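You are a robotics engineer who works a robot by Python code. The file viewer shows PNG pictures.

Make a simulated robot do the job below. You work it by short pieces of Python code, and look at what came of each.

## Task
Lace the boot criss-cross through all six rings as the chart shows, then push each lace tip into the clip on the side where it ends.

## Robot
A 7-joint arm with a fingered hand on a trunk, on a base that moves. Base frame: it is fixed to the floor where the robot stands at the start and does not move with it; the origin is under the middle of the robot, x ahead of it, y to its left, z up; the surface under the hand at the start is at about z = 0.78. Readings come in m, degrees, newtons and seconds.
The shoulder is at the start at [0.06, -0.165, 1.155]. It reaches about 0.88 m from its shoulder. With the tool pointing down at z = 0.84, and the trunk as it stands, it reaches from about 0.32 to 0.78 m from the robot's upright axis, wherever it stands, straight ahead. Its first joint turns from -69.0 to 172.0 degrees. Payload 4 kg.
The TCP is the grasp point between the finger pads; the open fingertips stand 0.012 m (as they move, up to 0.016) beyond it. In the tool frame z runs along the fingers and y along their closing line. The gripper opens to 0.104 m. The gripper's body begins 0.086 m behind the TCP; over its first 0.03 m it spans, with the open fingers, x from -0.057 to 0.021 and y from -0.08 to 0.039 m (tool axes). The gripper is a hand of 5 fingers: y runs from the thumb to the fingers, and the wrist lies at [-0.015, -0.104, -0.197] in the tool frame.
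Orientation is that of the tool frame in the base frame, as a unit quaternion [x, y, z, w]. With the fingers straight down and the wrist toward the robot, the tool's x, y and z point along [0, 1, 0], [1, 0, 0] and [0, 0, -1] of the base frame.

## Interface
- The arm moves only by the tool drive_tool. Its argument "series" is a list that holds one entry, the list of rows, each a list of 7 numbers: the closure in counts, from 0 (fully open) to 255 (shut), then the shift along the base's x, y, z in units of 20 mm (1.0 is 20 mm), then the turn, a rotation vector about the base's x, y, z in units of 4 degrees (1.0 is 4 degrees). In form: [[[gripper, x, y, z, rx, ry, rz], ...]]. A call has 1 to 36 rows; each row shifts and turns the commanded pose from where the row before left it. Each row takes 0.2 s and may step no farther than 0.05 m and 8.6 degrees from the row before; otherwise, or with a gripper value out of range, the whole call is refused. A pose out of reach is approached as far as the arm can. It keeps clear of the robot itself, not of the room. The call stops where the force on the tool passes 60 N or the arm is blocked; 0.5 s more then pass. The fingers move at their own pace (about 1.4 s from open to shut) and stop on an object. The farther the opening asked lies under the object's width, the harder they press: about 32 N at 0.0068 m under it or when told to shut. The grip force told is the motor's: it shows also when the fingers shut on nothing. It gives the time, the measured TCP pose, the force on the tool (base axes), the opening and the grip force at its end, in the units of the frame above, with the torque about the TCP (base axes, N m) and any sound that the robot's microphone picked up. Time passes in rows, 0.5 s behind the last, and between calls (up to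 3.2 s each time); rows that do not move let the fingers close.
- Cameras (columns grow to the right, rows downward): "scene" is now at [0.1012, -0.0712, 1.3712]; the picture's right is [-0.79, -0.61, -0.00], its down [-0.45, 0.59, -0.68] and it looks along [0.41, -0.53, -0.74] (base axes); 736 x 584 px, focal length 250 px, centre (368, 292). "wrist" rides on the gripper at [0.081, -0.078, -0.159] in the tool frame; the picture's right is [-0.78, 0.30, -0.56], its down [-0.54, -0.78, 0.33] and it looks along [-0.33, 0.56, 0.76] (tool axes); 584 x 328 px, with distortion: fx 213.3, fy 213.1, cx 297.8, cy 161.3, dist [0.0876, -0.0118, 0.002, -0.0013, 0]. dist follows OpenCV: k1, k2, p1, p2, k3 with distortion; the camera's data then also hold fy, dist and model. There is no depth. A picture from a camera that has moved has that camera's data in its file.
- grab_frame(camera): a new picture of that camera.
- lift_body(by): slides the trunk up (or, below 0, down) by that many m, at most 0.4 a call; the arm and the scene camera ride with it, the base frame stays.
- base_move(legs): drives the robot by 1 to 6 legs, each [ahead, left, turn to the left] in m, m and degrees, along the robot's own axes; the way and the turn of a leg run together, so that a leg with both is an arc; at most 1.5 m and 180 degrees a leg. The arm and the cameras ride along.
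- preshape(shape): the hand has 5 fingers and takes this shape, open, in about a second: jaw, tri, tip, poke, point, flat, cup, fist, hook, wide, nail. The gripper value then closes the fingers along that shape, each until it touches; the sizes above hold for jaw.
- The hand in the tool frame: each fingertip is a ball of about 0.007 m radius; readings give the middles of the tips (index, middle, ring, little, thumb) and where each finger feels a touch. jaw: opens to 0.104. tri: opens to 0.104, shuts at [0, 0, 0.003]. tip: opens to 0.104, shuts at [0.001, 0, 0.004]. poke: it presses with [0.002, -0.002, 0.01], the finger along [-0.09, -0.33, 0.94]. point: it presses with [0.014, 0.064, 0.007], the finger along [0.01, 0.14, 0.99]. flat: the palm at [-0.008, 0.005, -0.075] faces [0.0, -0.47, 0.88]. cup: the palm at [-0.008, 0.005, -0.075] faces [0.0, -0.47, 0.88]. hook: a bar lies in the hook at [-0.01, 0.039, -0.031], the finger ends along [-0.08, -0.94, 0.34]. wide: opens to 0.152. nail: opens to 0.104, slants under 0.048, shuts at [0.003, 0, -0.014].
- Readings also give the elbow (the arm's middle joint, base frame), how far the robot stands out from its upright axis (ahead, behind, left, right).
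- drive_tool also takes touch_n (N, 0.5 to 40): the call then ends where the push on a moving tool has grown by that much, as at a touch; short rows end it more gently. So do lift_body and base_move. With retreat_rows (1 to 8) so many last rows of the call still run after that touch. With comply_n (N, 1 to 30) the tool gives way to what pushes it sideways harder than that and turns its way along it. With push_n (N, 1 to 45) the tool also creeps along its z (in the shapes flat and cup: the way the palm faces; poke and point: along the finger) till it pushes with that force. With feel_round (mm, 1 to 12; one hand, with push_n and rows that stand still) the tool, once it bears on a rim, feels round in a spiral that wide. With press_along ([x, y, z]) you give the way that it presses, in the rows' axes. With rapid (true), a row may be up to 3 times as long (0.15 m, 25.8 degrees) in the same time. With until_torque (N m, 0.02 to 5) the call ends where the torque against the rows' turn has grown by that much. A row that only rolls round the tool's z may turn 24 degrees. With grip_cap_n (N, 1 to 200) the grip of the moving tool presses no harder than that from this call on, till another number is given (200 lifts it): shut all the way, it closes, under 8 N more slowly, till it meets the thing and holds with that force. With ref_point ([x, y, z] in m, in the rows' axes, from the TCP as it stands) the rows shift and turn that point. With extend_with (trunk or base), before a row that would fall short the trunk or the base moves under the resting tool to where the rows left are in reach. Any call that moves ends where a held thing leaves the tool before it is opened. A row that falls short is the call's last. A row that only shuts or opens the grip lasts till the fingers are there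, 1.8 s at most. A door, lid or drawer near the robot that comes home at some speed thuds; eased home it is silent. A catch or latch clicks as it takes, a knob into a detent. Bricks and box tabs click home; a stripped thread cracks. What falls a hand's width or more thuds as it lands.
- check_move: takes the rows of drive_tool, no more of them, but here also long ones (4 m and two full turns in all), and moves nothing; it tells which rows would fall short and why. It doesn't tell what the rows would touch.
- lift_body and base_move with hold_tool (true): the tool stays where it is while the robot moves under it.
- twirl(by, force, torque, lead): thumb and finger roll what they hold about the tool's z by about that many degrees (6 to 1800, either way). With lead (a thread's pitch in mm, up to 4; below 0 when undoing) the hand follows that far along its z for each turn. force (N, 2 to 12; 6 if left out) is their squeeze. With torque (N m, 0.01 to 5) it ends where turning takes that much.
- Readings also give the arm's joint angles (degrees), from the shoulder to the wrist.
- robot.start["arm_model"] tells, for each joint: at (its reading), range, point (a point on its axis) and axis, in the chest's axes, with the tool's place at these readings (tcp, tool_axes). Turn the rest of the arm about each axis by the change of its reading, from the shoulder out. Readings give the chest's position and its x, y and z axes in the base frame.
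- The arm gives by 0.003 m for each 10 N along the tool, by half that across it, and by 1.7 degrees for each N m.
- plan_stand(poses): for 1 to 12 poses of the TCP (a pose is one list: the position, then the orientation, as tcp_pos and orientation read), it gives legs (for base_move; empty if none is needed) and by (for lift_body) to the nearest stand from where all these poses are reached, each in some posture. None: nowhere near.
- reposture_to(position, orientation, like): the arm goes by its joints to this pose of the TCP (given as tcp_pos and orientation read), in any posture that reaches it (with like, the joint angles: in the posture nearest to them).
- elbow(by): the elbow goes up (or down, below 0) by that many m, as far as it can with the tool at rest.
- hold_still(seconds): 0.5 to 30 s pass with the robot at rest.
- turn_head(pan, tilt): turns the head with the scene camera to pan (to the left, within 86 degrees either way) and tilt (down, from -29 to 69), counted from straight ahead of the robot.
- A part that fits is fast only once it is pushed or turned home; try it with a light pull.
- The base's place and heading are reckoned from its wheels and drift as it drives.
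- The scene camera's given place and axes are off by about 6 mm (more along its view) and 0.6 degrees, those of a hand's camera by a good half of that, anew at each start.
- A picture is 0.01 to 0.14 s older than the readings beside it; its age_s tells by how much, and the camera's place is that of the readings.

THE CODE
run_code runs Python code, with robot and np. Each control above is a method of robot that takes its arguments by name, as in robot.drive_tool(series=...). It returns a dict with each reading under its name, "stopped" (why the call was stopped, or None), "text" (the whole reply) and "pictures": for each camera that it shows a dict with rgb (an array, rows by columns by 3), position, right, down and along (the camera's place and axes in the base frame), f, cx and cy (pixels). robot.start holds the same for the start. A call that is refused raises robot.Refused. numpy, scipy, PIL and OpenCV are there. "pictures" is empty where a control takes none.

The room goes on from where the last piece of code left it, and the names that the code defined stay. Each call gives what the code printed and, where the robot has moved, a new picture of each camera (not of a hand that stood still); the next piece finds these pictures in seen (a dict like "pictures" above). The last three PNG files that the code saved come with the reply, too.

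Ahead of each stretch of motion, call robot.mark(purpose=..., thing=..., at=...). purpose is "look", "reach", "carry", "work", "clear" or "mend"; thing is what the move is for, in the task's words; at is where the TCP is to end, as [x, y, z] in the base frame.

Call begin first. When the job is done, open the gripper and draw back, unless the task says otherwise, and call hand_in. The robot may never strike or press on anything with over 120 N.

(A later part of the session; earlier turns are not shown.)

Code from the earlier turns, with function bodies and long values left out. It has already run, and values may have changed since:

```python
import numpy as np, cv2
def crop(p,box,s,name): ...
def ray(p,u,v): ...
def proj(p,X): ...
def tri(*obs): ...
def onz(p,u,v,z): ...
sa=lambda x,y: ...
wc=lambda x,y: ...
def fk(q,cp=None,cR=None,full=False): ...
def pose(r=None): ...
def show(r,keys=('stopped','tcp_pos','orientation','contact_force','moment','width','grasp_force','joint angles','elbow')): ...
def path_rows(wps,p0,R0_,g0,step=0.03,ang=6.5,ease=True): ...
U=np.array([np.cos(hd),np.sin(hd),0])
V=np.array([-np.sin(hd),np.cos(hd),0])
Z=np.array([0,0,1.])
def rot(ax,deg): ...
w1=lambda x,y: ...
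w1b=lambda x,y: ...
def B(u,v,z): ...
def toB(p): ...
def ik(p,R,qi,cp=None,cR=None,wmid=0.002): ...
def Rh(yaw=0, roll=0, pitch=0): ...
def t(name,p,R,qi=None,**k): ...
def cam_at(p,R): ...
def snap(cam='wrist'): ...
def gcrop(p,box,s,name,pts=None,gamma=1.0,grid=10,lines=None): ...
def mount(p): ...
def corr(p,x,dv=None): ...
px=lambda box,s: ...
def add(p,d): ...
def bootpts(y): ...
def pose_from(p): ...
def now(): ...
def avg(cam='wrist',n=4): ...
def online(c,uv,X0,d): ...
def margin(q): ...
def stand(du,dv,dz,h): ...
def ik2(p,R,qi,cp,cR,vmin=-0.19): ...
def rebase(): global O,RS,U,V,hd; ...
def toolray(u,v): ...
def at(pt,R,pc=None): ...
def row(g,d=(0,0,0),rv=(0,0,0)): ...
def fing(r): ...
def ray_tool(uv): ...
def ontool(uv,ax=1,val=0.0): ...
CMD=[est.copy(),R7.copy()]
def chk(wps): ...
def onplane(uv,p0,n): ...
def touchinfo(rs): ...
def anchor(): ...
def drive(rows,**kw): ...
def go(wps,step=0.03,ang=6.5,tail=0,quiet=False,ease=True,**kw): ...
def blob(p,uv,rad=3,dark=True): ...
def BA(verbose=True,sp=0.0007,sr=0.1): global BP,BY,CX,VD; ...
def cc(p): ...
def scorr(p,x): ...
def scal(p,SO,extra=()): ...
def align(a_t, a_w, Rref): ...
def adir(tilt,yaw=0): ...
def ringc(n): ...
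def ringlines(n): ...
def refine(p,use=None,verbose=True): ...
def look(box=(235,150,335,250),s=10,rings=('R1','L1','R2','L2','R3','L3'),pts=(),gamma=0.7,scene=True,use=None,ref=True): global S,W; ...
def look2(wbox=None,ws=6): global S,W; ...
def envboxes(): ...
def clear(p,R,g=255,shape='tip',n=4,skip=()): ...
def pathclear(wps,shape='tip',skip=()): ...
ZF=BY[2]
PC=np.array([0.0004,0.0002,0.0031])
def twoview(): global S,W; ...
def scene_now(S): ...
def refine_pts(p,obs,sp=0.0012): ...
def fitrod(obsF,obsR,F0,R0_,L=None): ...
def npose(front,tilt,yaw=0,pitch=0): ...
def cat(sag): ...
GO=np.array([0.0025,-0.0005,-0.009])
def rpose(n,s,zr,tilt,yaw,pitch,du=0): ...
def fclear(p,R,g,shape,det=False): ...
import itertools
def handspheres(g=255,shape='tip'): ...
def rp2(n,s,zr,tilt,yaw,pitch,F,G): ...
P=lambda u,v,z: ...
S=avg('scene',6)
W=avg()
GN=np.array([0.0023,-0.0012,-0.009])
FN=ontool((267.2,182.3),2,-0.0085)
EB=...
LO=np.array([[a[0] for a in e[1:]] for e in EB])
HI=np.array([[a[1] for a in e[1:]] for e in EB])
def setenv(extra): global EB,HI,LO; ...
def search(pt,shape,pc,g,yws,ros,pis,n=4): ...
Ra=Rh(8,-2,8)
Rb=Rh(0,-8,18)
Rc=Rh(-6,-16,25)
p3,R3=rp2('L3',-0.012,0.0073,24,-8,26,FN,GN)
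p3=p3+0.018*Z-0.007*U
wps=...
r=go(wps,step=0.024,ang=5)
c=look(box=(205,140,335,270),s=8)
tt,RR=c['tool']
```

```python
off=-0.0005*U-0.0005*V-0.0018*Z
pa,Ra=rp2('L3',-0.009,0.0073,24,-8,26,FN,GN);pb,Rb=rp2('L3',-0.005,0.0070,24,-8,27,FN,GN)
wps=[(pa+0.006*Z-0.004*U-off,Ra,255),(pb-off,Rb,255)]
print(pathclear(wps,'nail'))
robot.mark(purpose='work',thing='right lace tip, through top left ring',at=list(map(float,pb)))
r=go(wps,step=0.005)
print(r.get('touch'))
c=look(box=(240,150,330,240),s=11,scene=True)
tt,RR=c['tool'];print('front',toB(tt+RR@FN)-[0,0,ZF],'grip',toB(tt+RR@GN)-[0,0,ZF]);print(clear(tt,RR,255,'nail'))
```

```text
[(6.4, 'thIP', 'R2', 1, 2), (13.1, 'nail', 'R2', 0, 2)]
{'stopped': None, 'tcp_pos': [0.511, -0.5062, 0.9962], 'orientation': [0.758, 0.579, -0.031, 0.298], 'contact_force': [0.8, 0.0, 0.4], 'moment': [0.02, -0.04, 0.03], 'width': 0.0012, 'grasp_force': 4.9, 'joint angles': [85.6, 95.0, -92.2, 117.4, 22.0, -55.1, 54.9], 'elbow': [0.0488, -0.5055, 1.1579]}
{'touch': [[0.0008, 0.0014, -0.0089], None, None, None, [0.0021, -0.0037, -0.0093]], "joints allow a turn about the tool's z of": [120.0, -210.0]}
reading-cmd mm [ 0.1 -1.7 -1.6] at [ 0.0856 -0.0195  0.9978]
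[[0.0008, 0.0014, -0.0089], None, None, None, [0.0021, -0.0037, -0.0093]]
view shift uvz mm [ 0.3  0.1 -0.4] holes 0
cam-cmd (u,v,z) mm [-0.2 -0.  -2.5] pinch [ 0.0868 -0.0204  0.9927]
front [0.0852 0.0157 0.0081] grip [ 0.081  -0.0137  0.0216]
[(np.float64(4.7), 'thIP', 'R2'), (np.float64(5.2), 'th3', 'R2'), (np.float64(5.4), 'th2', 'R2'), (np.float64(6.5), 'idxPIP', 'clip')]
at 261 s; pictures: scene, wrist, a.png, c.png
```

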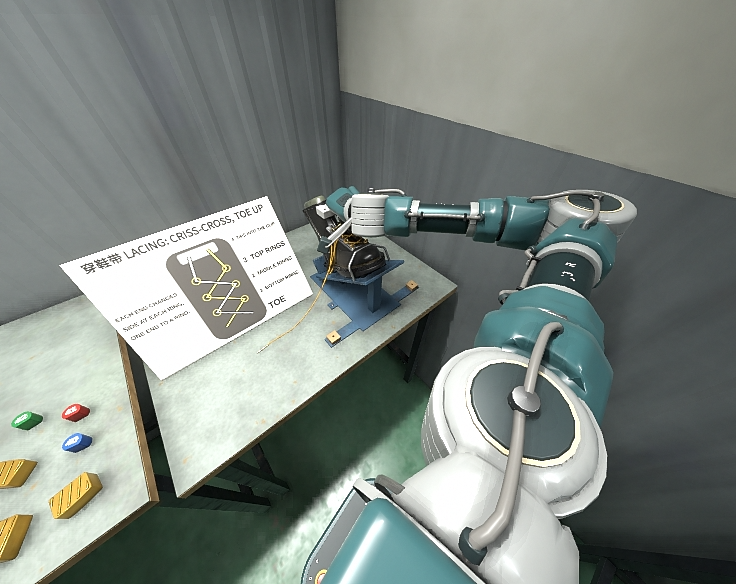

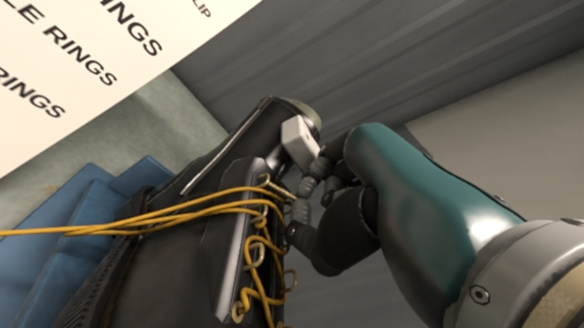

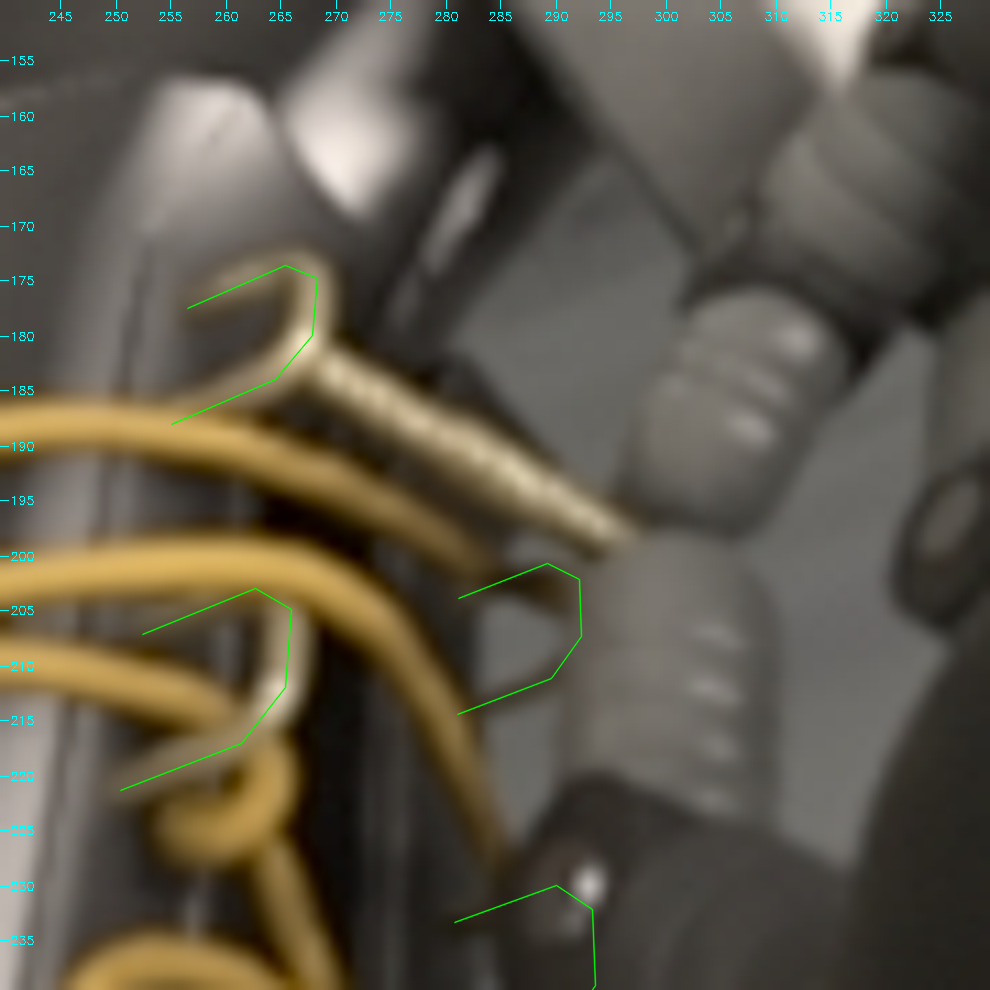

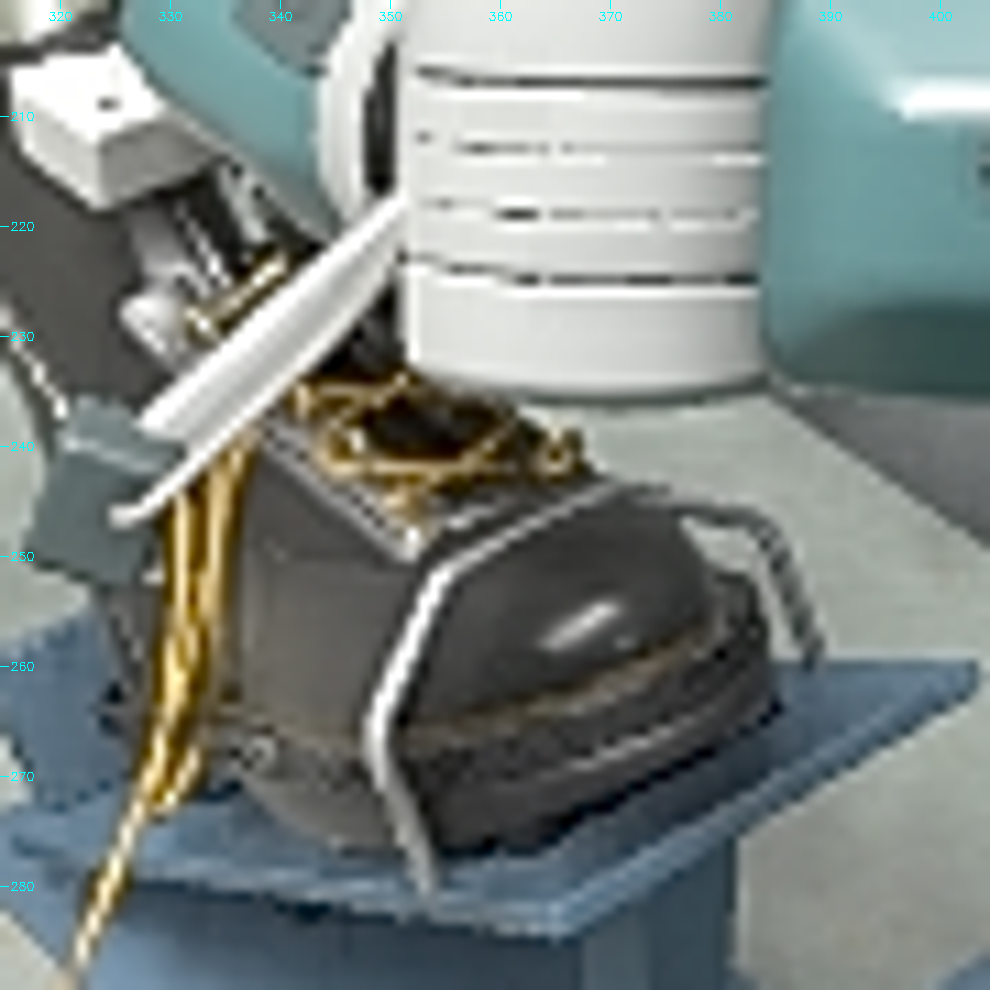

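```python
off=-0.0002*U-0.0003*V-0.0024*Z
wps=[]
for s,zr,ti,yw,pi in ((0.002,0.0064,24,-7,28),(0.009,0.0068,24,0,29),(0.014,0.007,24,7,28)):
    p,R=rp2('L3',s,zr,ti,yw,pi,FN,GN);wps.append((p-off,R,255));print(clear(p,R,255,'nail',2))
r=go(wps,step=0.004,ang=2.5)
print(r.get('touch'),r['contact_force'])
c=look(box=(240,150,330,240),s=11,scene=False)
tt,RR=c['tool'];print('front',toB(tt+RR@FN)-[0,0,ZF],'grip',toB(tt+RR@GN)-[0,0,ZF]);print(clear(tt,RR,255,'nail'))
```

```text
[(np.float64(5.0), 'idxPIP', 'clip'), (np.float64(6.5), 'thIP', 'R2')]
[(np.float64(3.0), 'idxPIP', 'clip'), (np.float64(6.1), 'idx3', 'clip')]
[(np.float64(1.3), 'idxPIP', 'clip'), (np.float64(5.1), 'idx3', 'clip')]
{'stopped': None, 'tcp_pos': [0.5206, -0.4889, 0.9892], 'orientation': [0.675, 0.672, 0.016, 0.304], 'contact_force': [0.7, -0.1, -0.2], 'moment': [0.02, 0.01, 0.01], 'width': 0.0012, 'grasp_force': 4.7, 'joint angles': [83.0, 98.2, -91.8, 115.0, 25.5, -35.1, 45.9], 'elbow': [0.0311, -0.5041, 1.1607]}
{'touch': [[0.0009, 0.0008, -0.0092], None, None, None, [0.0022, -0.003, -0.009]], "joints allow a turn about the tool's z of": [140.0, -10.0]}
reading-cmd mm [-2.1 -0.6 -1.6] at [ 0.0936 -0.0011  0.9908]
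[[0.0009, 0.0008, -0.0092], None, None, None, [0.0022, -0.003, -0.009]] [0.7, -0.1, -0.2]
view shift uvz mm [ 0.5  1.  -1.7] holes 0
cam-cmd (u,v,z) mm [-1.5  0.4 -1.7] pinch [ 0.0938 -0.0011  0.9865]
front [0.0828 0.0333 0.002 ] grip [0.0863 0.0037 0.0153]
[(np.float64(2.6), 'idxPIP', 'clip'), (np.float64(6.2), 'idx3', 'clip'), (np.float64(7.2), 'nail', 'flapL'), (np.float64(7.3), 'thIP', 'flapR')]
at 263 s; pictures: scene, wrist, a.png
```

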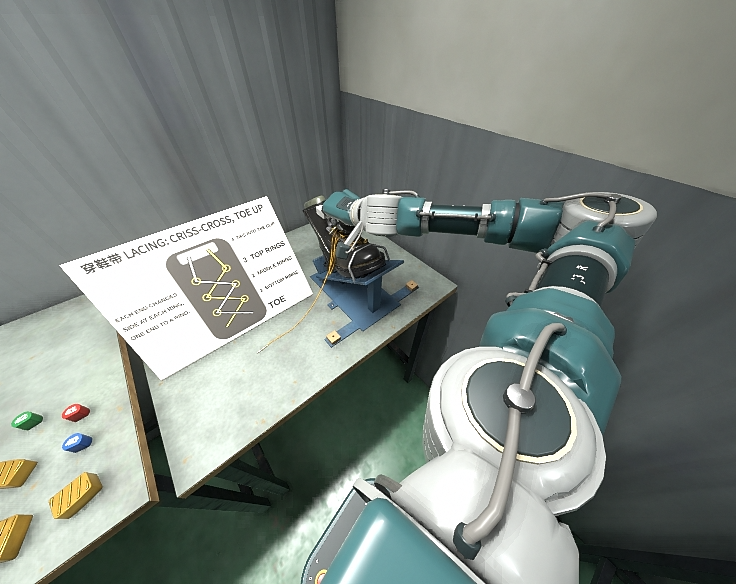

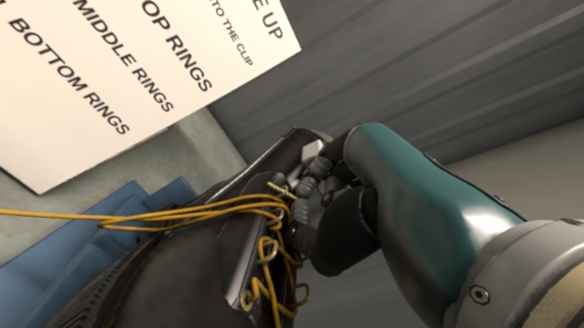

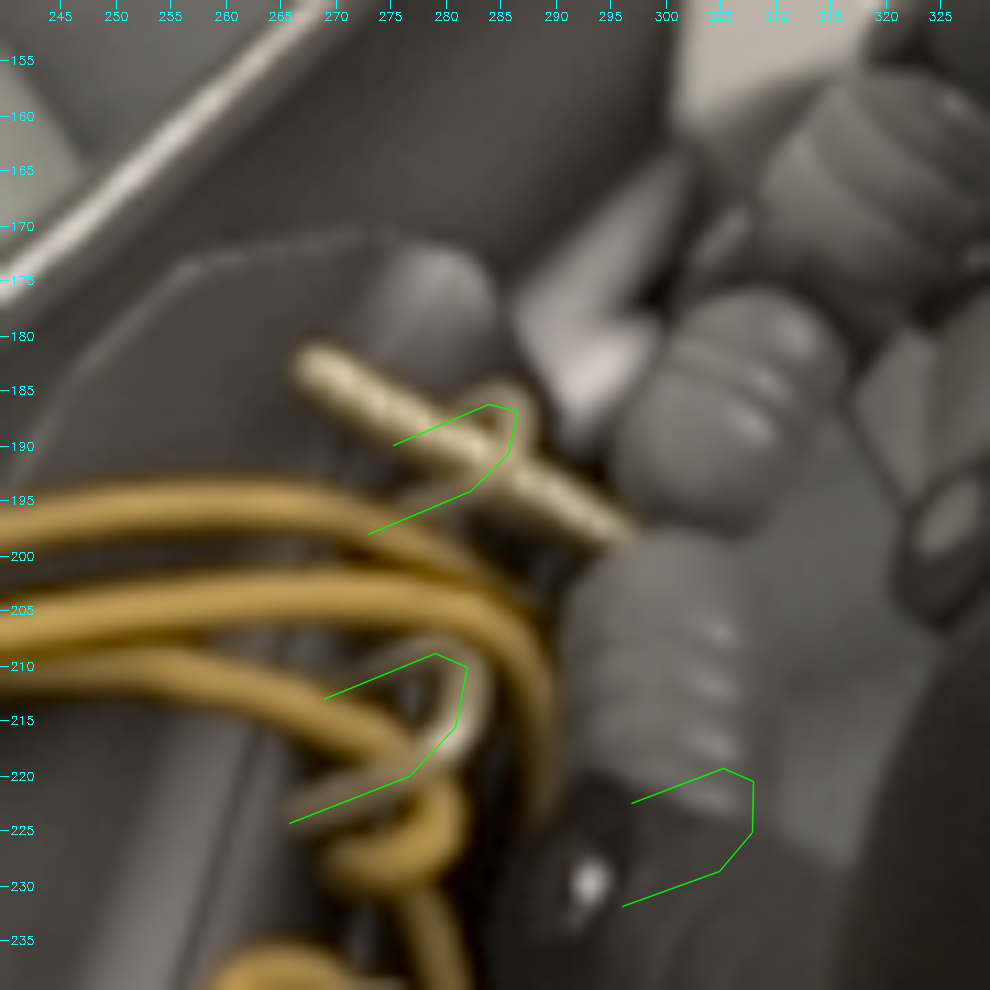

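```python
off=-0.0015*U+0.0004*V-0.0017*Z
p,R=rp2('L3',0.024,0.0070,22,8,28,FN,GN);p=p-0.0008*U;print(clear(p,R,255,'nail',4))
r=go([(p-off,R,255)],step=0.002,ang=1.5,touch_n=2.5)
print(r.get('touch'),r['contact_force'])
c=look(box=(240,150,330,240),s=11,scene=False)
tt,RR=c['tool'];print('front',toB(tt+RR@FN)-[0,0,ZF],'grip',toB(tt+RR@GN)-[0,0,ZF]);print(clear(tt,RR,255,'nail'))
```

```text
[(np.float64(-1.0), 'idx', 'L3'), (np.float64(0.5), 'thIP', 'flapL'), (np.float64(0.9), 'thumb', 'L3'), (np.float64(0.9), 'thIP', 'L2')]
{'stopped': "stopped in row 7: the force on the tool changed by as much as was asked; the commanded pose now lies on the row's line, as far along as the tool got", 'tcp_pos': [0.5239, -0.4819, 0.986], 'orientation': [0.672, 0.679, 0.029, 0.294], 'contact_force': [0.0, -1.6, 1.3], 'moment': [0.04, 0.02, 0.0], 'width': 0.0012, 'grasp_force': 3.8, 'joint angles': [82.6, 98.0, -91.8, 114.9, 26.6, -33.5, 46.1], 'elbow': [0.0326, -0.5074, 1.1622]}
{'touch': [[0.0045, 0.003, -0.0093], None, None, None, [0.0024, -0.0028, -0.0089]], "joints allow a turn about the tool's z of": [140.0, -10.0], 'stopped in row 7': "the force on the tool changed by as much as was asked; the commanded pose now lies on the row's line, as far along as the tool got"}
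reading-cmd mm [ 0.6 -0.5  0.3] at [0.0926 0.0058 0.9857]
[[0.0045, 0.003, -0.0093], None, None, None, [0.0024, -0.0028, -0.0089]] [0.0, -1.6, 1.3]
view shift uvz mm [ 0.1  0.1 -0.7] holes 0
cam-cmd (u,v,z) mm [-0.6  0.5 -1. ] pinch [0.0937 0.0059 0.9821]
front [ 0.0819  0.0402 -0.0013] grip [0.0861 0.0103 0.0111]
[(np.float64(0.6), 'idx', 'L3'), (np.float64(1.6), 'thIP', 'flapL'), (np.float64(2.0), 'nail', 'flapL'), (np.float64(2.2), 'thumb', 'L3')]
at 265 s; pictures: scene, wrist, a.png
```

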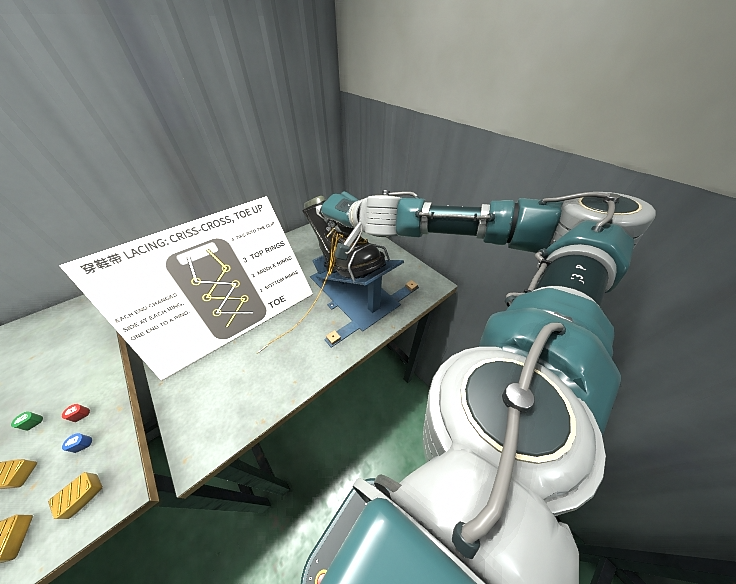

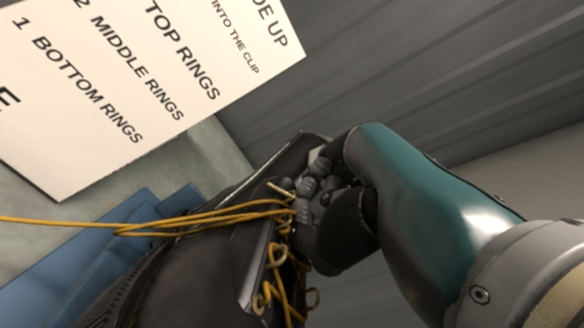

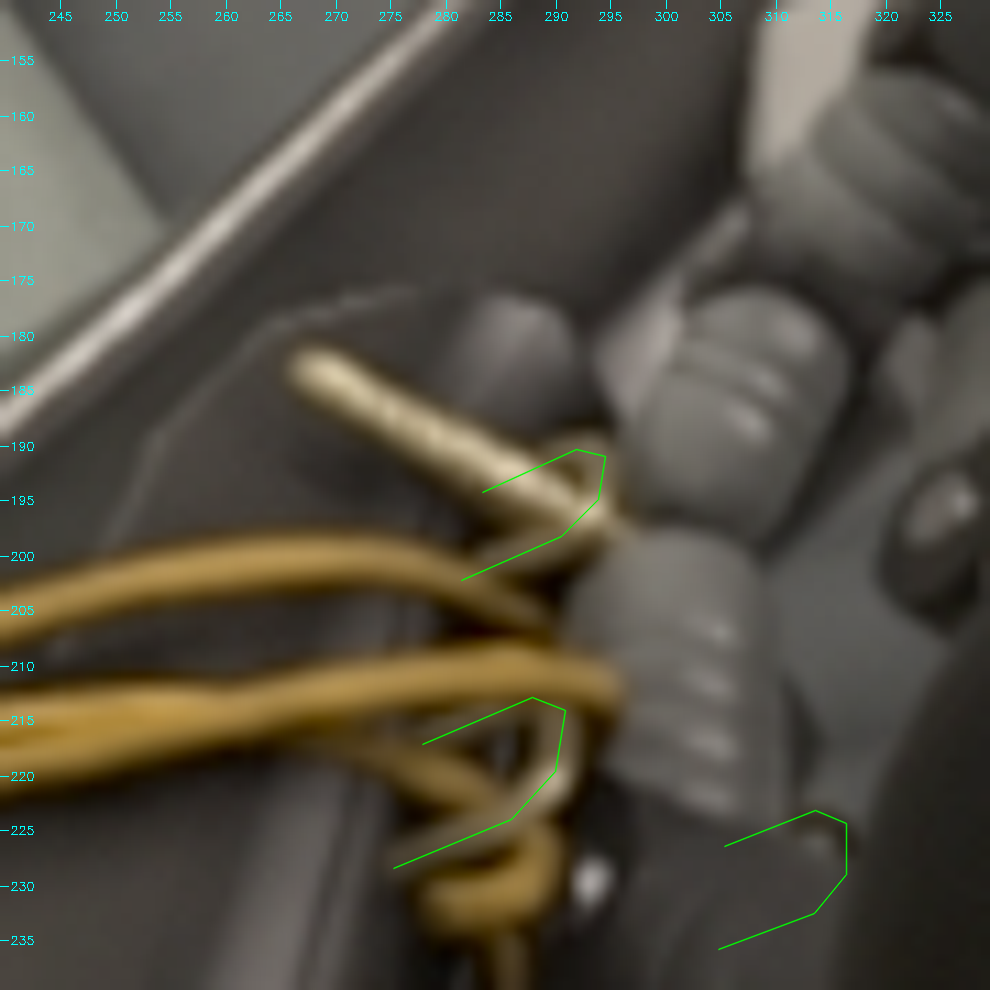

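```python
Rc=CMD[1].copy();cur=CMD[0]+Rc@GN
Rg=Rh(-8,-16,22)
pa=at(B(0.083,0.037,ZF+0.022),Rg,GN)
wps=[(at(cur-0.003*V-0.003*U+0.007*Z,Rc,GN),Rc,239),(at(B(0.081,0.009,ZF+0.027),Rc,GN),Rc,237),(at(B(0.081,0.024,ZF+0.030),Rh(0,-19,25),GN),Rh(0,-19,25),234),(pa,Rg,232)]
for w in wps: print(clear(w[0],w[1],w[2],'nail',2))
robot.mark(purpose='reach',thing='right lace tip, outside top left ring',at=list(map(float,pa)))
drive([[239]+list((-0.0008*V-0.0005*U)/0.02)+[0,0,0],[239,0,0,0,0,0,0]])
r=go(wps,step=0.009,ang=4)
c=look(box=(245,160,335,250),s=11,scene=True)
tt,RR=c['tool'];print('GO',toB(tt+RR@GO)-[0,0,ZF])
```

```text
[(np.float64(6.6), 'idxPIP', 'clip'), (np.float64(7.2), 'idx3', 'clip')]
[(np.float64(11.1), 'thIP', 'L2'), (np.float64(11.3), 'nail', 'L3')]
[(np.float64(9.5), 'thIP', 'L2'), (np.float64(9.6), 'th3', 'L2')]
[(np.float64(11.6), 'idx3', 'clip'), (np.float64(11.8), 'midPIP', 'clip')]
{'stopped': None, 'tcp_pos': [0.5226, -0.4539, 0.9939], 'orientation': [0.786, 0.572, -0.008, 0.232], 'contact_force': [-0.1, -0.5, 0.1], 'moment': [-0.01, 0.01, -0.01], 'width': 0.0099, 'grasp_force': 0.1, 'joint angles': [83.7, 89.5, -87.2, 118.7, 30.3, -62.4, 58.0], 'elbow': [0.0848, -0.5051, 1.1536]}
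{"joints allow a turn about the tool's z of": [120.0, -210.0]}
reading-cmd mm [-0.8  0.6 -0.8] at [0.0868 0.032  0.9947]
view shift uvz mm [-0.5 -0.  -0.8] holes 0
cam-cmd (u,v,z) mm [ 0.1  0.  -1.7] pinch [0.0882 0.0315 0.9903]
GO [0.0838 0.0372 0.0205]
at 268 s; pictures: scene, wrist, a.png, c.png
```

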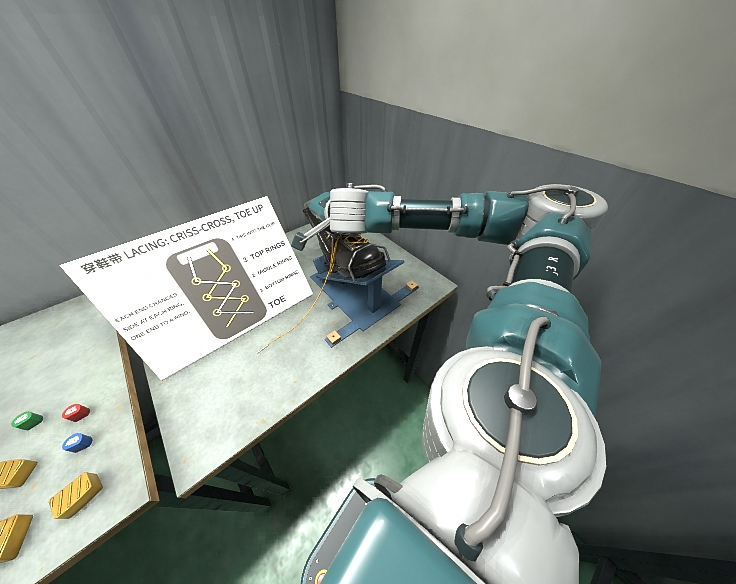

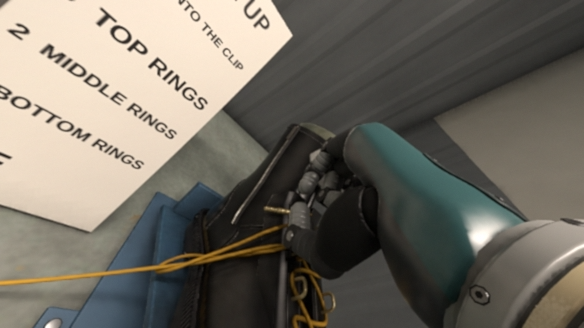

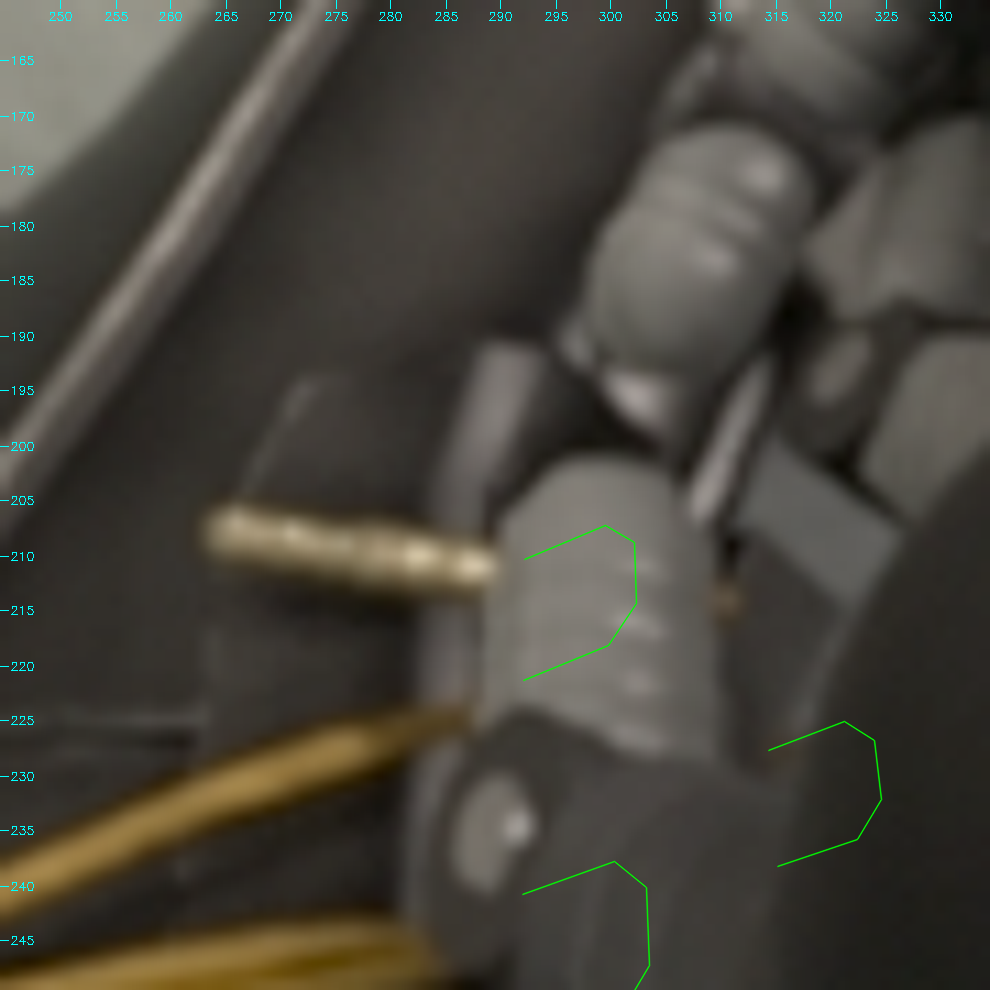

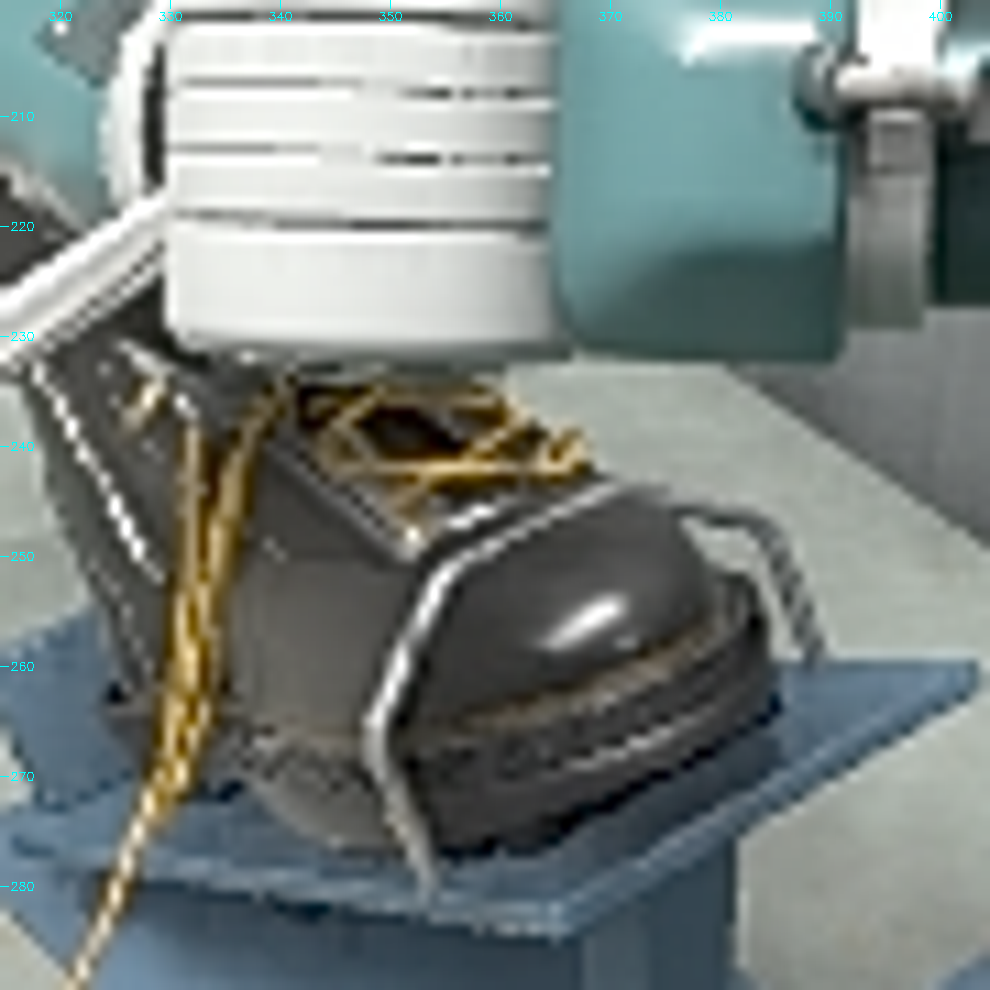

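```python
sc=scene_now(S)
for z in (0.002,-0.002,-0.006,-0.010,-0.014): print(z,toB(onz(c,263.3,207.4,ZF+z)),toB(onz(sc,326.3,238.4,ZF+z)),'| mid',toB(onz(c,277,209.3,ZF+z)),'| edge',toB(onz(c,288,211,ZF+z)))
gcrop(S,(315,220,345,250),30,'c.png',gamma=0.8,grid=5,lines=[proj(sc,np.array([B(0.05,0.030,ZF),B(0.108,0.030,ZF)]))])
gcrop(W,(255,190,305,230),20,'a.png',gamma=0.7,grid=5,lines=[proj(c,np.array([B(0.05,0.030,ZF),B(0.108,0.030,ZF)]))])
```

```text
scene shift [-1.3307 -1.0202]
0.002 [0.0716 0.0603 0.9817] [0.0646 0.0498 0.9817] | mid [0.0786 0.044  0.9817] | edge [0.085  0.0288 0.9817]
-0.002 [0.0754 0.0563 0.9777] [0.0695 0.0471 0.9777] | mid [0.0827 0.0395 0.9777] | edge [0.0893 0.0236 0.9777]
-0.006 [0.0792 0.0524 0.9737] [0.0744 0.0443 0.9737] | mid [0.0867 0.0349 0.9737] | edge [0.0936 0.0185 0.9737]
-0.01 [0.083  0.0485 0.9697] [0.0793 0.0416 0.9697] | mid [0.0908 0.0303 0.9697] | edge [0.098  0.0133 0.9697]
-0.014 [0.0868 0.0445 0.9657] [0.0842 0.0389 0.9657] | mid [0.0949 0.0257 0.9657] | edge [0.1023 0.0081 0.9657]
at 268 s; pictures: c.png, a.png
```

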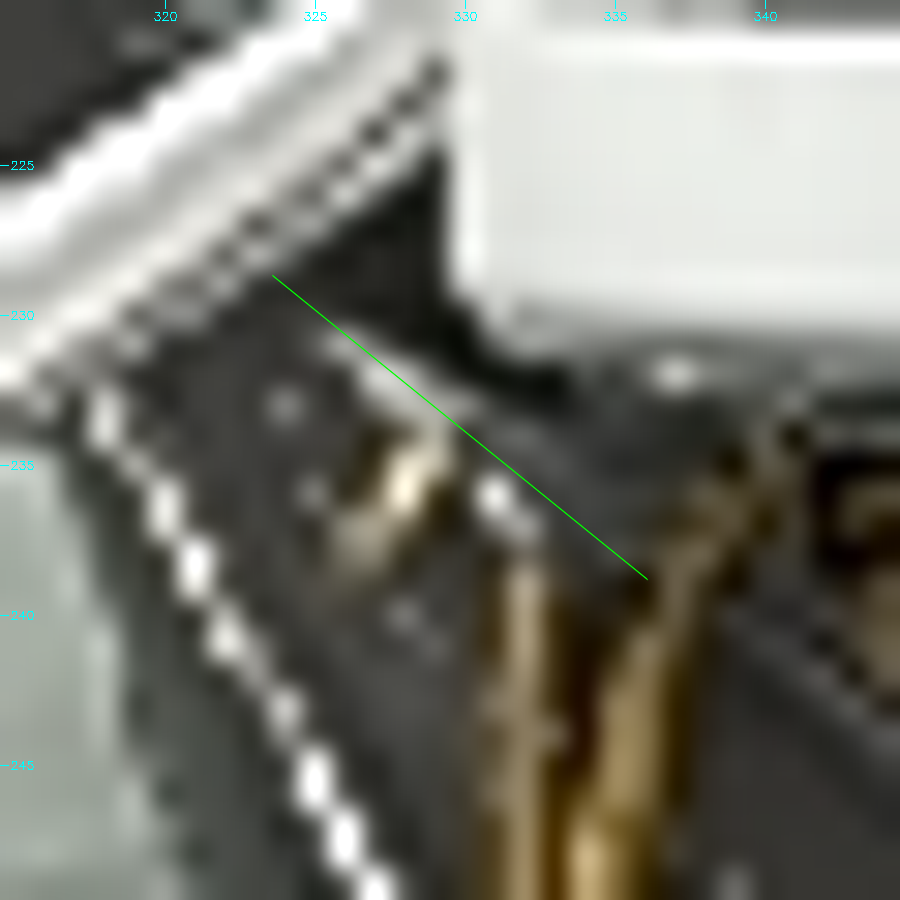

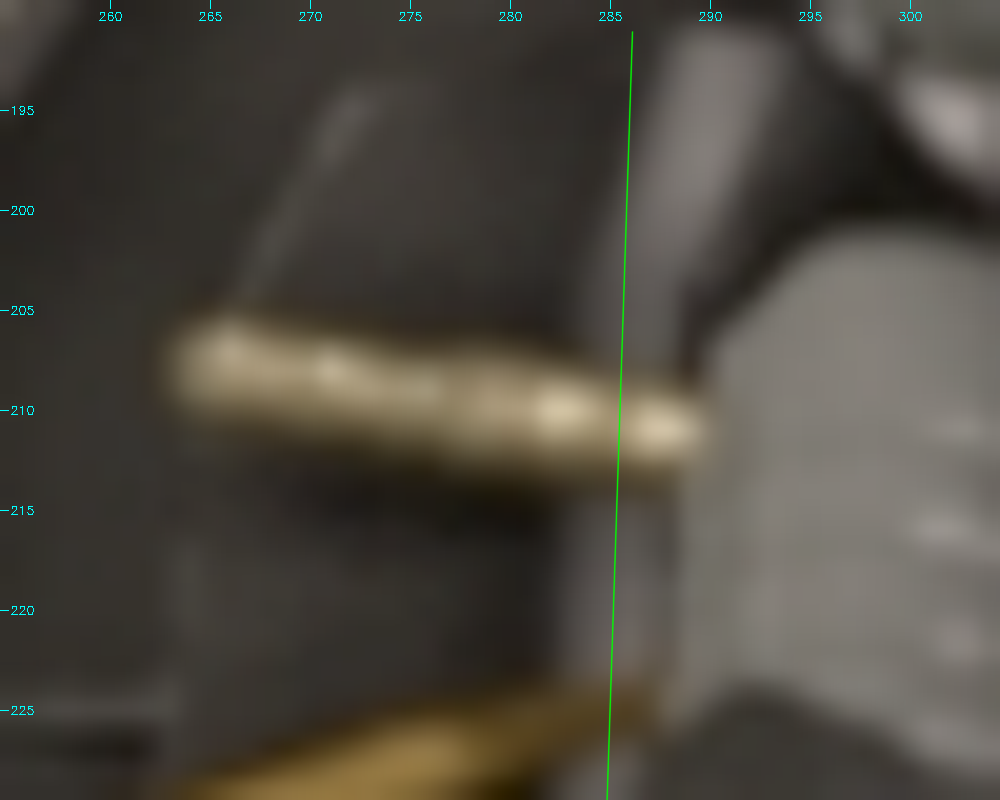

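```python
Fq=onz(c,263.3,207.4,ZF-0.0098);Eq=onz(c,288,211,ZF+0.002);aq=(Fq-Eq)/np.linalg.norm(Fq-Eq)
for dist in (0.009,0.011):
  gp=Fq-dist*aq;print(toB(gp)-[0,0,ZF])
  for yw,ro,pi in ((4,-30,5),(4,-30,10),(4,-30,15),(0,-30,10),(-4,-30,10),(0,-34,6),(0,-30,0)):
    R=Rh(yw,ro,pi);print('  ',yw,ro,pi,clear(at(gp,R,GO),R,234,'nail',3))
```

```text
[ 0.0837  0.0409 -0.0052]
   4 -30 5 [(np.float64(1.3), 'rPIP', 'clip'), (np.float64(3.6), 'nail', 'flapL'), (np.float64(4.6), 'nail', 'flapL')]
   4 -30 10 [(np.float64(2.9), 'nail', 'flapL'), (np.float64(3.5), 'thIP', 'flapL'), (np.float64(4.0), 'rPIP', 'clip')]
   4 -30 15 [(np.float64(1.0), 'thIP', 'flapL'), (np.float64(2.2), 'nail', 'flapL'), (np.float64(2.4), 'th3', 'flapL')]
   0 -30 10 [(np.float64(3.5), 'rPIP', 'clip'), (np.float64(4.0), 'nail', 'flapL'), (np.float64(4.8), 'nail', 'flapL')]
   -4 -30 10 [(np.float64(3.3), 'rPIP', 'clip'), (np.float64(5.2), 'nail', 'flapL'), (np.float64(5.3), 'nail', 'flapL')]
   0 -34 6 [(np.float64(3.3), 'rPIP', 'clip'), (np.float64(4.6), 'nail', 'flapL'), (np.float64(5.1), 'nail', 'flapL')]
   0 -30 0 [(np.float64(-2.3), 'rPIP', 'clip'), (np.float64(4.2), 'lPIP', 'clip'), (np.float64(5.5), 'nail', 'flapL')]
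[ 0.0839  0.0392 -0.0042]
   4 -30 5 [(np.float64(-0.1), 'rPIP', 'clip'), (np.float64(1.9), 'nail', 'flapL'), (np.float64(2.9), 'nail', 'flapL')]
   4 -30 10 [(np.float64(1.2), 'nail', 'flapL'), (np.float64(2.3), 'thIP', 'flapL'), (np.float64(2.5), 'th2', 'flapL')]
   4 -30 15 [(np.float64(-0.4), 'thIP', 'flapL'), (np.float64(0.5), 'nail', 'flapL'), (np.float64(0.8), 'th3', 'flapL')]
   0 -30 10 [(np.float64(2.3), 'nail', 'flapL'), (np.float64(2.5), 'rPIP', 'clip'), (np.float64(3.1), 'nail', 'flapL')]
   -4 -30 10 [(np.float64(2.4), 'rPIP', 'clip'), (np.float64(3.4), 'nail', 'flapL'), (np.float64(3.6), 'nail', 'flapL')]
   0 -34 6 [(np.float64(1.9), 'rPIP', 'clip'), (np.float64(2.9), 'nail', 'flapL'), (np.float64(3.4), 'nail', 'flapL')]
   0 -30 0 [(np.float64(-3.6), 'rPIP', 'clip'), (np.float64(3.7), 'nail', 'flapL'), (np.float64(3.7), 'nail', 'flapL')]
at 268 s; pictures: none, as the robot has not moved
```

```python
Rg=Rh(0,-31,11);gp=Fq-0.0095*aq
off=-0.0005*U-0.0012*Z
pg=at(gp,Rg,GO)+0.0005*Rg[:,2]
wps=[(pg-0.016*Rg[:,2]-off,Rh(-2,-28,14),230),(pg-0.007*Rg[:,2]-off,Rg,230)]
print(pathclear(wps,'nail'))
robot.mark(purpose='reach',thing='right lace tip, outside top left ring',at=list(map(float,pg)))
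r=go(wps,step=0.007,ang=4)
c=look(box=(255,170,335,240),s=12,scene=False)
tt,RR=c['tool'];print('GO',toB(tt+RR@GO)-[0,0,ZF],'gp in tool',RR.T@(gp-tt))
gcrop(W,(255,170,335,240),12,'a.png',gamma=0.6,grid=5,pts=proj(c,np.array([Fq,gp,Eq])))
```

```text
[(6.6, 'nail', 'flapL', 4, 5), (11.4, 'midPIP', 'clip', 0, 5), (12.3, 'nail', 'flapL', 3, 5)]
{'stopped': None, 'tcp_pos': [0.5214, -0.4509, 0.9749], 'orientation': [0.735, 0.617, -0.151, 0.237], 'contact_force': [0.5, 0.6, 0.6], 'moment': [0.02, 0.01, 0.0], 'width': 0.0102, 'grasp_force': 0.1, 'joint angles': [83.5, 82.5, -87.2, 116.0, 33.4, -73.2, 42.5], 'elbow': [0.1238, -0.5023, 1.1495]}
{"joints allow a turn about the tool's z of": [60.0, -210.0]}
reading-cmd mm [-1.5 -1.8 -0.3] at [0.0852 0.0372 0.9752]
view shift uvz mm [-0.9  0.2  0.8] holes 0
cam-cmd (u,v,z) mm [-1.   0.2 -0.8] pinch [0.085  0.0361 0.9716]
GO [0.0821 0.044  0.0009] gp in tool [ 0.0025 -0.0001 -0.002 ]
at 270 s; pictures: scene, wrist, a.png
```

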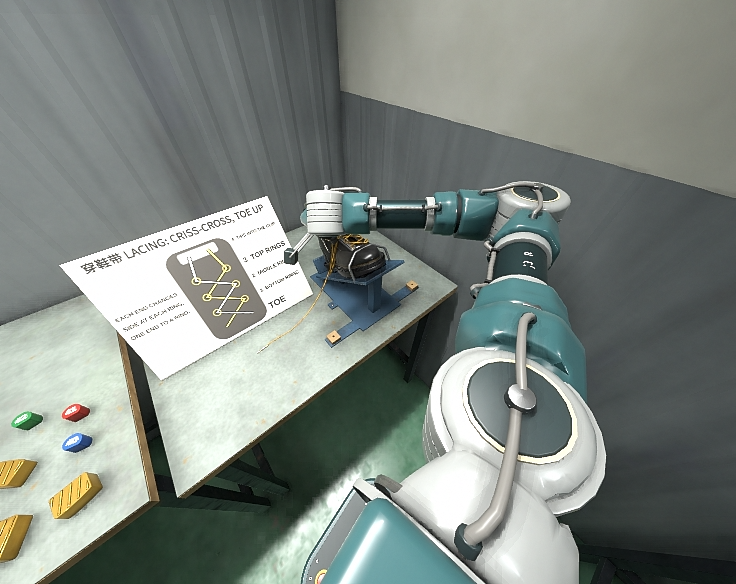

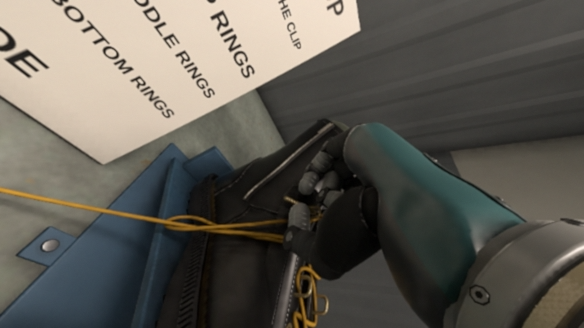

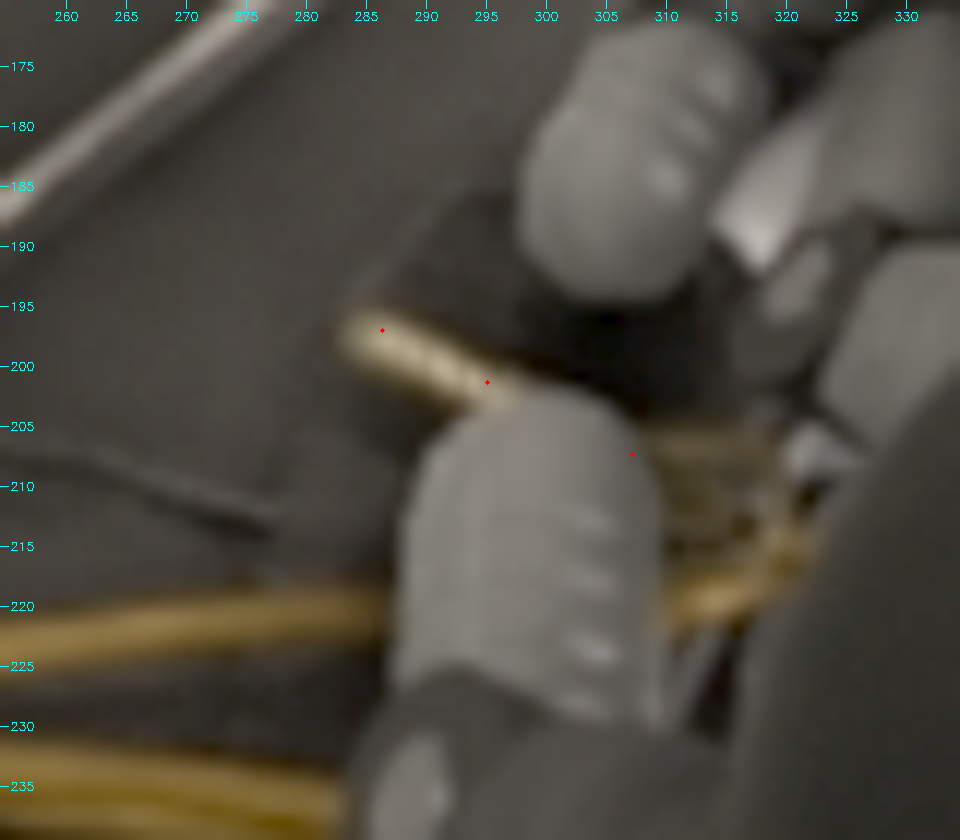

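```python
p=CMD[0]+Rg@np.array([0.0012,-0.0003,0.0085])
print(clear(p+(tt-CMD[0]),Rg,230,'nail',3))
r=go([(p,Rg,230)],step=0.003,touch_n=2.5)
print(r.get('touch'))
c=look(box=(255,170,335,240),s=12,scene=False)
tt,RR=c['tool'];print('GO',toB(tt+RR@GO)-[0,0,ZF])
gcrop(W,(255,170,335,240),12,'a.png',gamma=0.6,grid=5,pts=proj(c,np.array([tt+RR@GO,tt+RR@(GO+[0.01,0,0])])))
```

```text
[(np.float64(3.5), 'nail', 'flapL'), (np.float64(4.4), 'nail', 'flapL'), (np.float64(4.7), 'nail', 'body')]
{'stopped': None, 'tcp_pos': [0.5226, -0.4539, 0.9677], 'orientation': [0.735, 0.617, -0.15, 0.237], 'contact_force': [1.0, -0.2, -0.2], 'moment': [0.0, 0.01, 0.02], 'width': 0.0102, 'grasp_force': 0.1, 'joint angles': [82.6, 82.6, -87.6, 115.6, 32.4, -72.1, 43.3], 'elbow': [0.1229, -0.4968, 1.1509]}
{"joints allow a turn about the tool's z of": [120.0, -210.0]}
reading-cmd mm [-0.9 -1.2  0.3] at [0.0865 0.0339 0.9674]
None
view shift uvz mm [-0.4  0.1  0.1] holes 0
cam-cmd (u,v,z) mm [-1.8  1.3 -0.8] pinch [0.0855 0.034  0.9638]
GO [ 0.0826  0.0418 -0.0069]
at 271 s; pictures: scene, wrist, a.png
```

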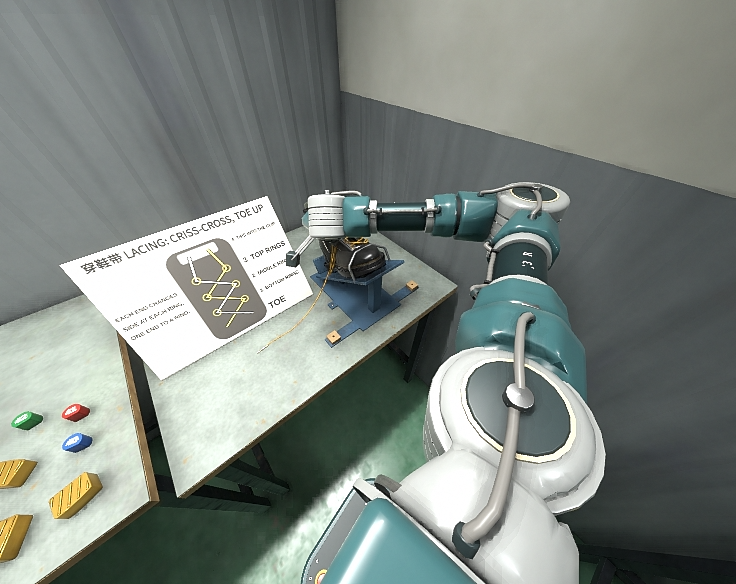

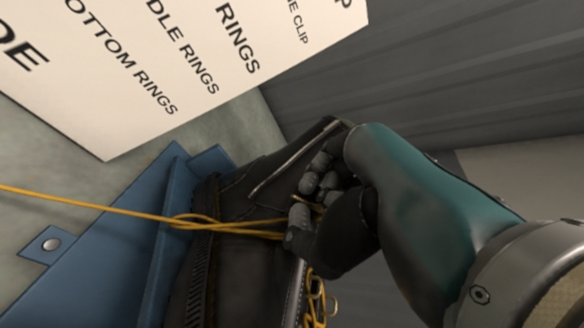

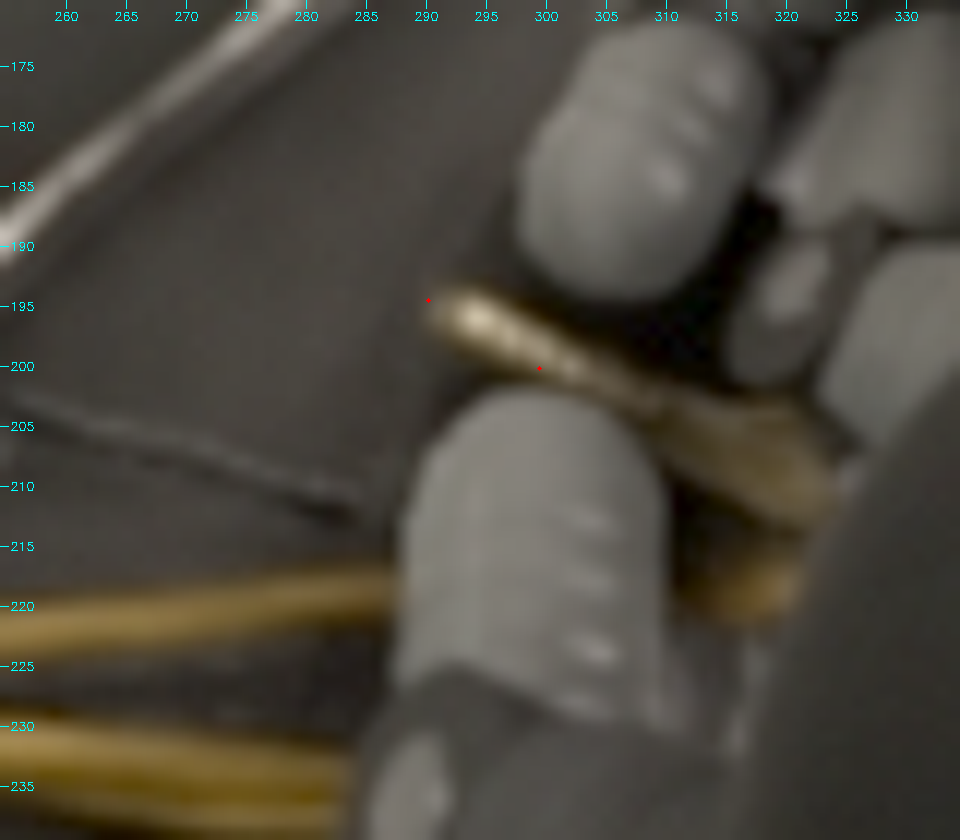

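```python
r=drive([[255,0,0,0,0,0,0],[255,0,0,0,0,0,0]],grip_cap_n=5)
ft=np.array(r['fingertips']);gap=np.linalg.norm(ft[0]-ft[4]);print(r.get('touch'),ft[0],ft[4],gap,r['contact_force'])
if gap>0.013 and r.get('touch'):
    cur=CMD[0]+CMD[1]@GN
    R1_=Rh(0,-18,10);R2_=Rh(0,-2,8);R3_=Rh(0,5,6)
    wps=[(at(cur+0.009*V+0.0*Z,R1_,GN),R1_,255),(at(cur+0.025*V+0.008*Z,R2_,GN),R2_,255),(at(cur+0.06*V+0.022*Z+0.002*U,R3_,GN),R3_,255)]
    print(pathclear(wps,'nail'))
    robot.mark(purpose='work',thing='right lace end, pull through top left ring',at=list(map(float,wps[-1][0])))
    r=go(wps,step=0.01,ang=4)
    print(r.get('touch'),r['fingertips'][0],r['fingertips'][4])
c=look(box=(255,160,375,280),s=8)
```

```text
None [ 0.0054  0.0046 -0.0127] [ 0.003  -0.0078 -0.0153] 0.012894960255851896 [0.3, -0.4, -0.4]
view shift uvz mm [ 0.1 -0.1 -0.3] holes 0
cam-cmd (u,v,z) mm [-1.3  1.4 -0.9] pinch [0.086  0.0341 0.9636]
at 272 s; pictures: scene, wrist, a.png, c.png
```

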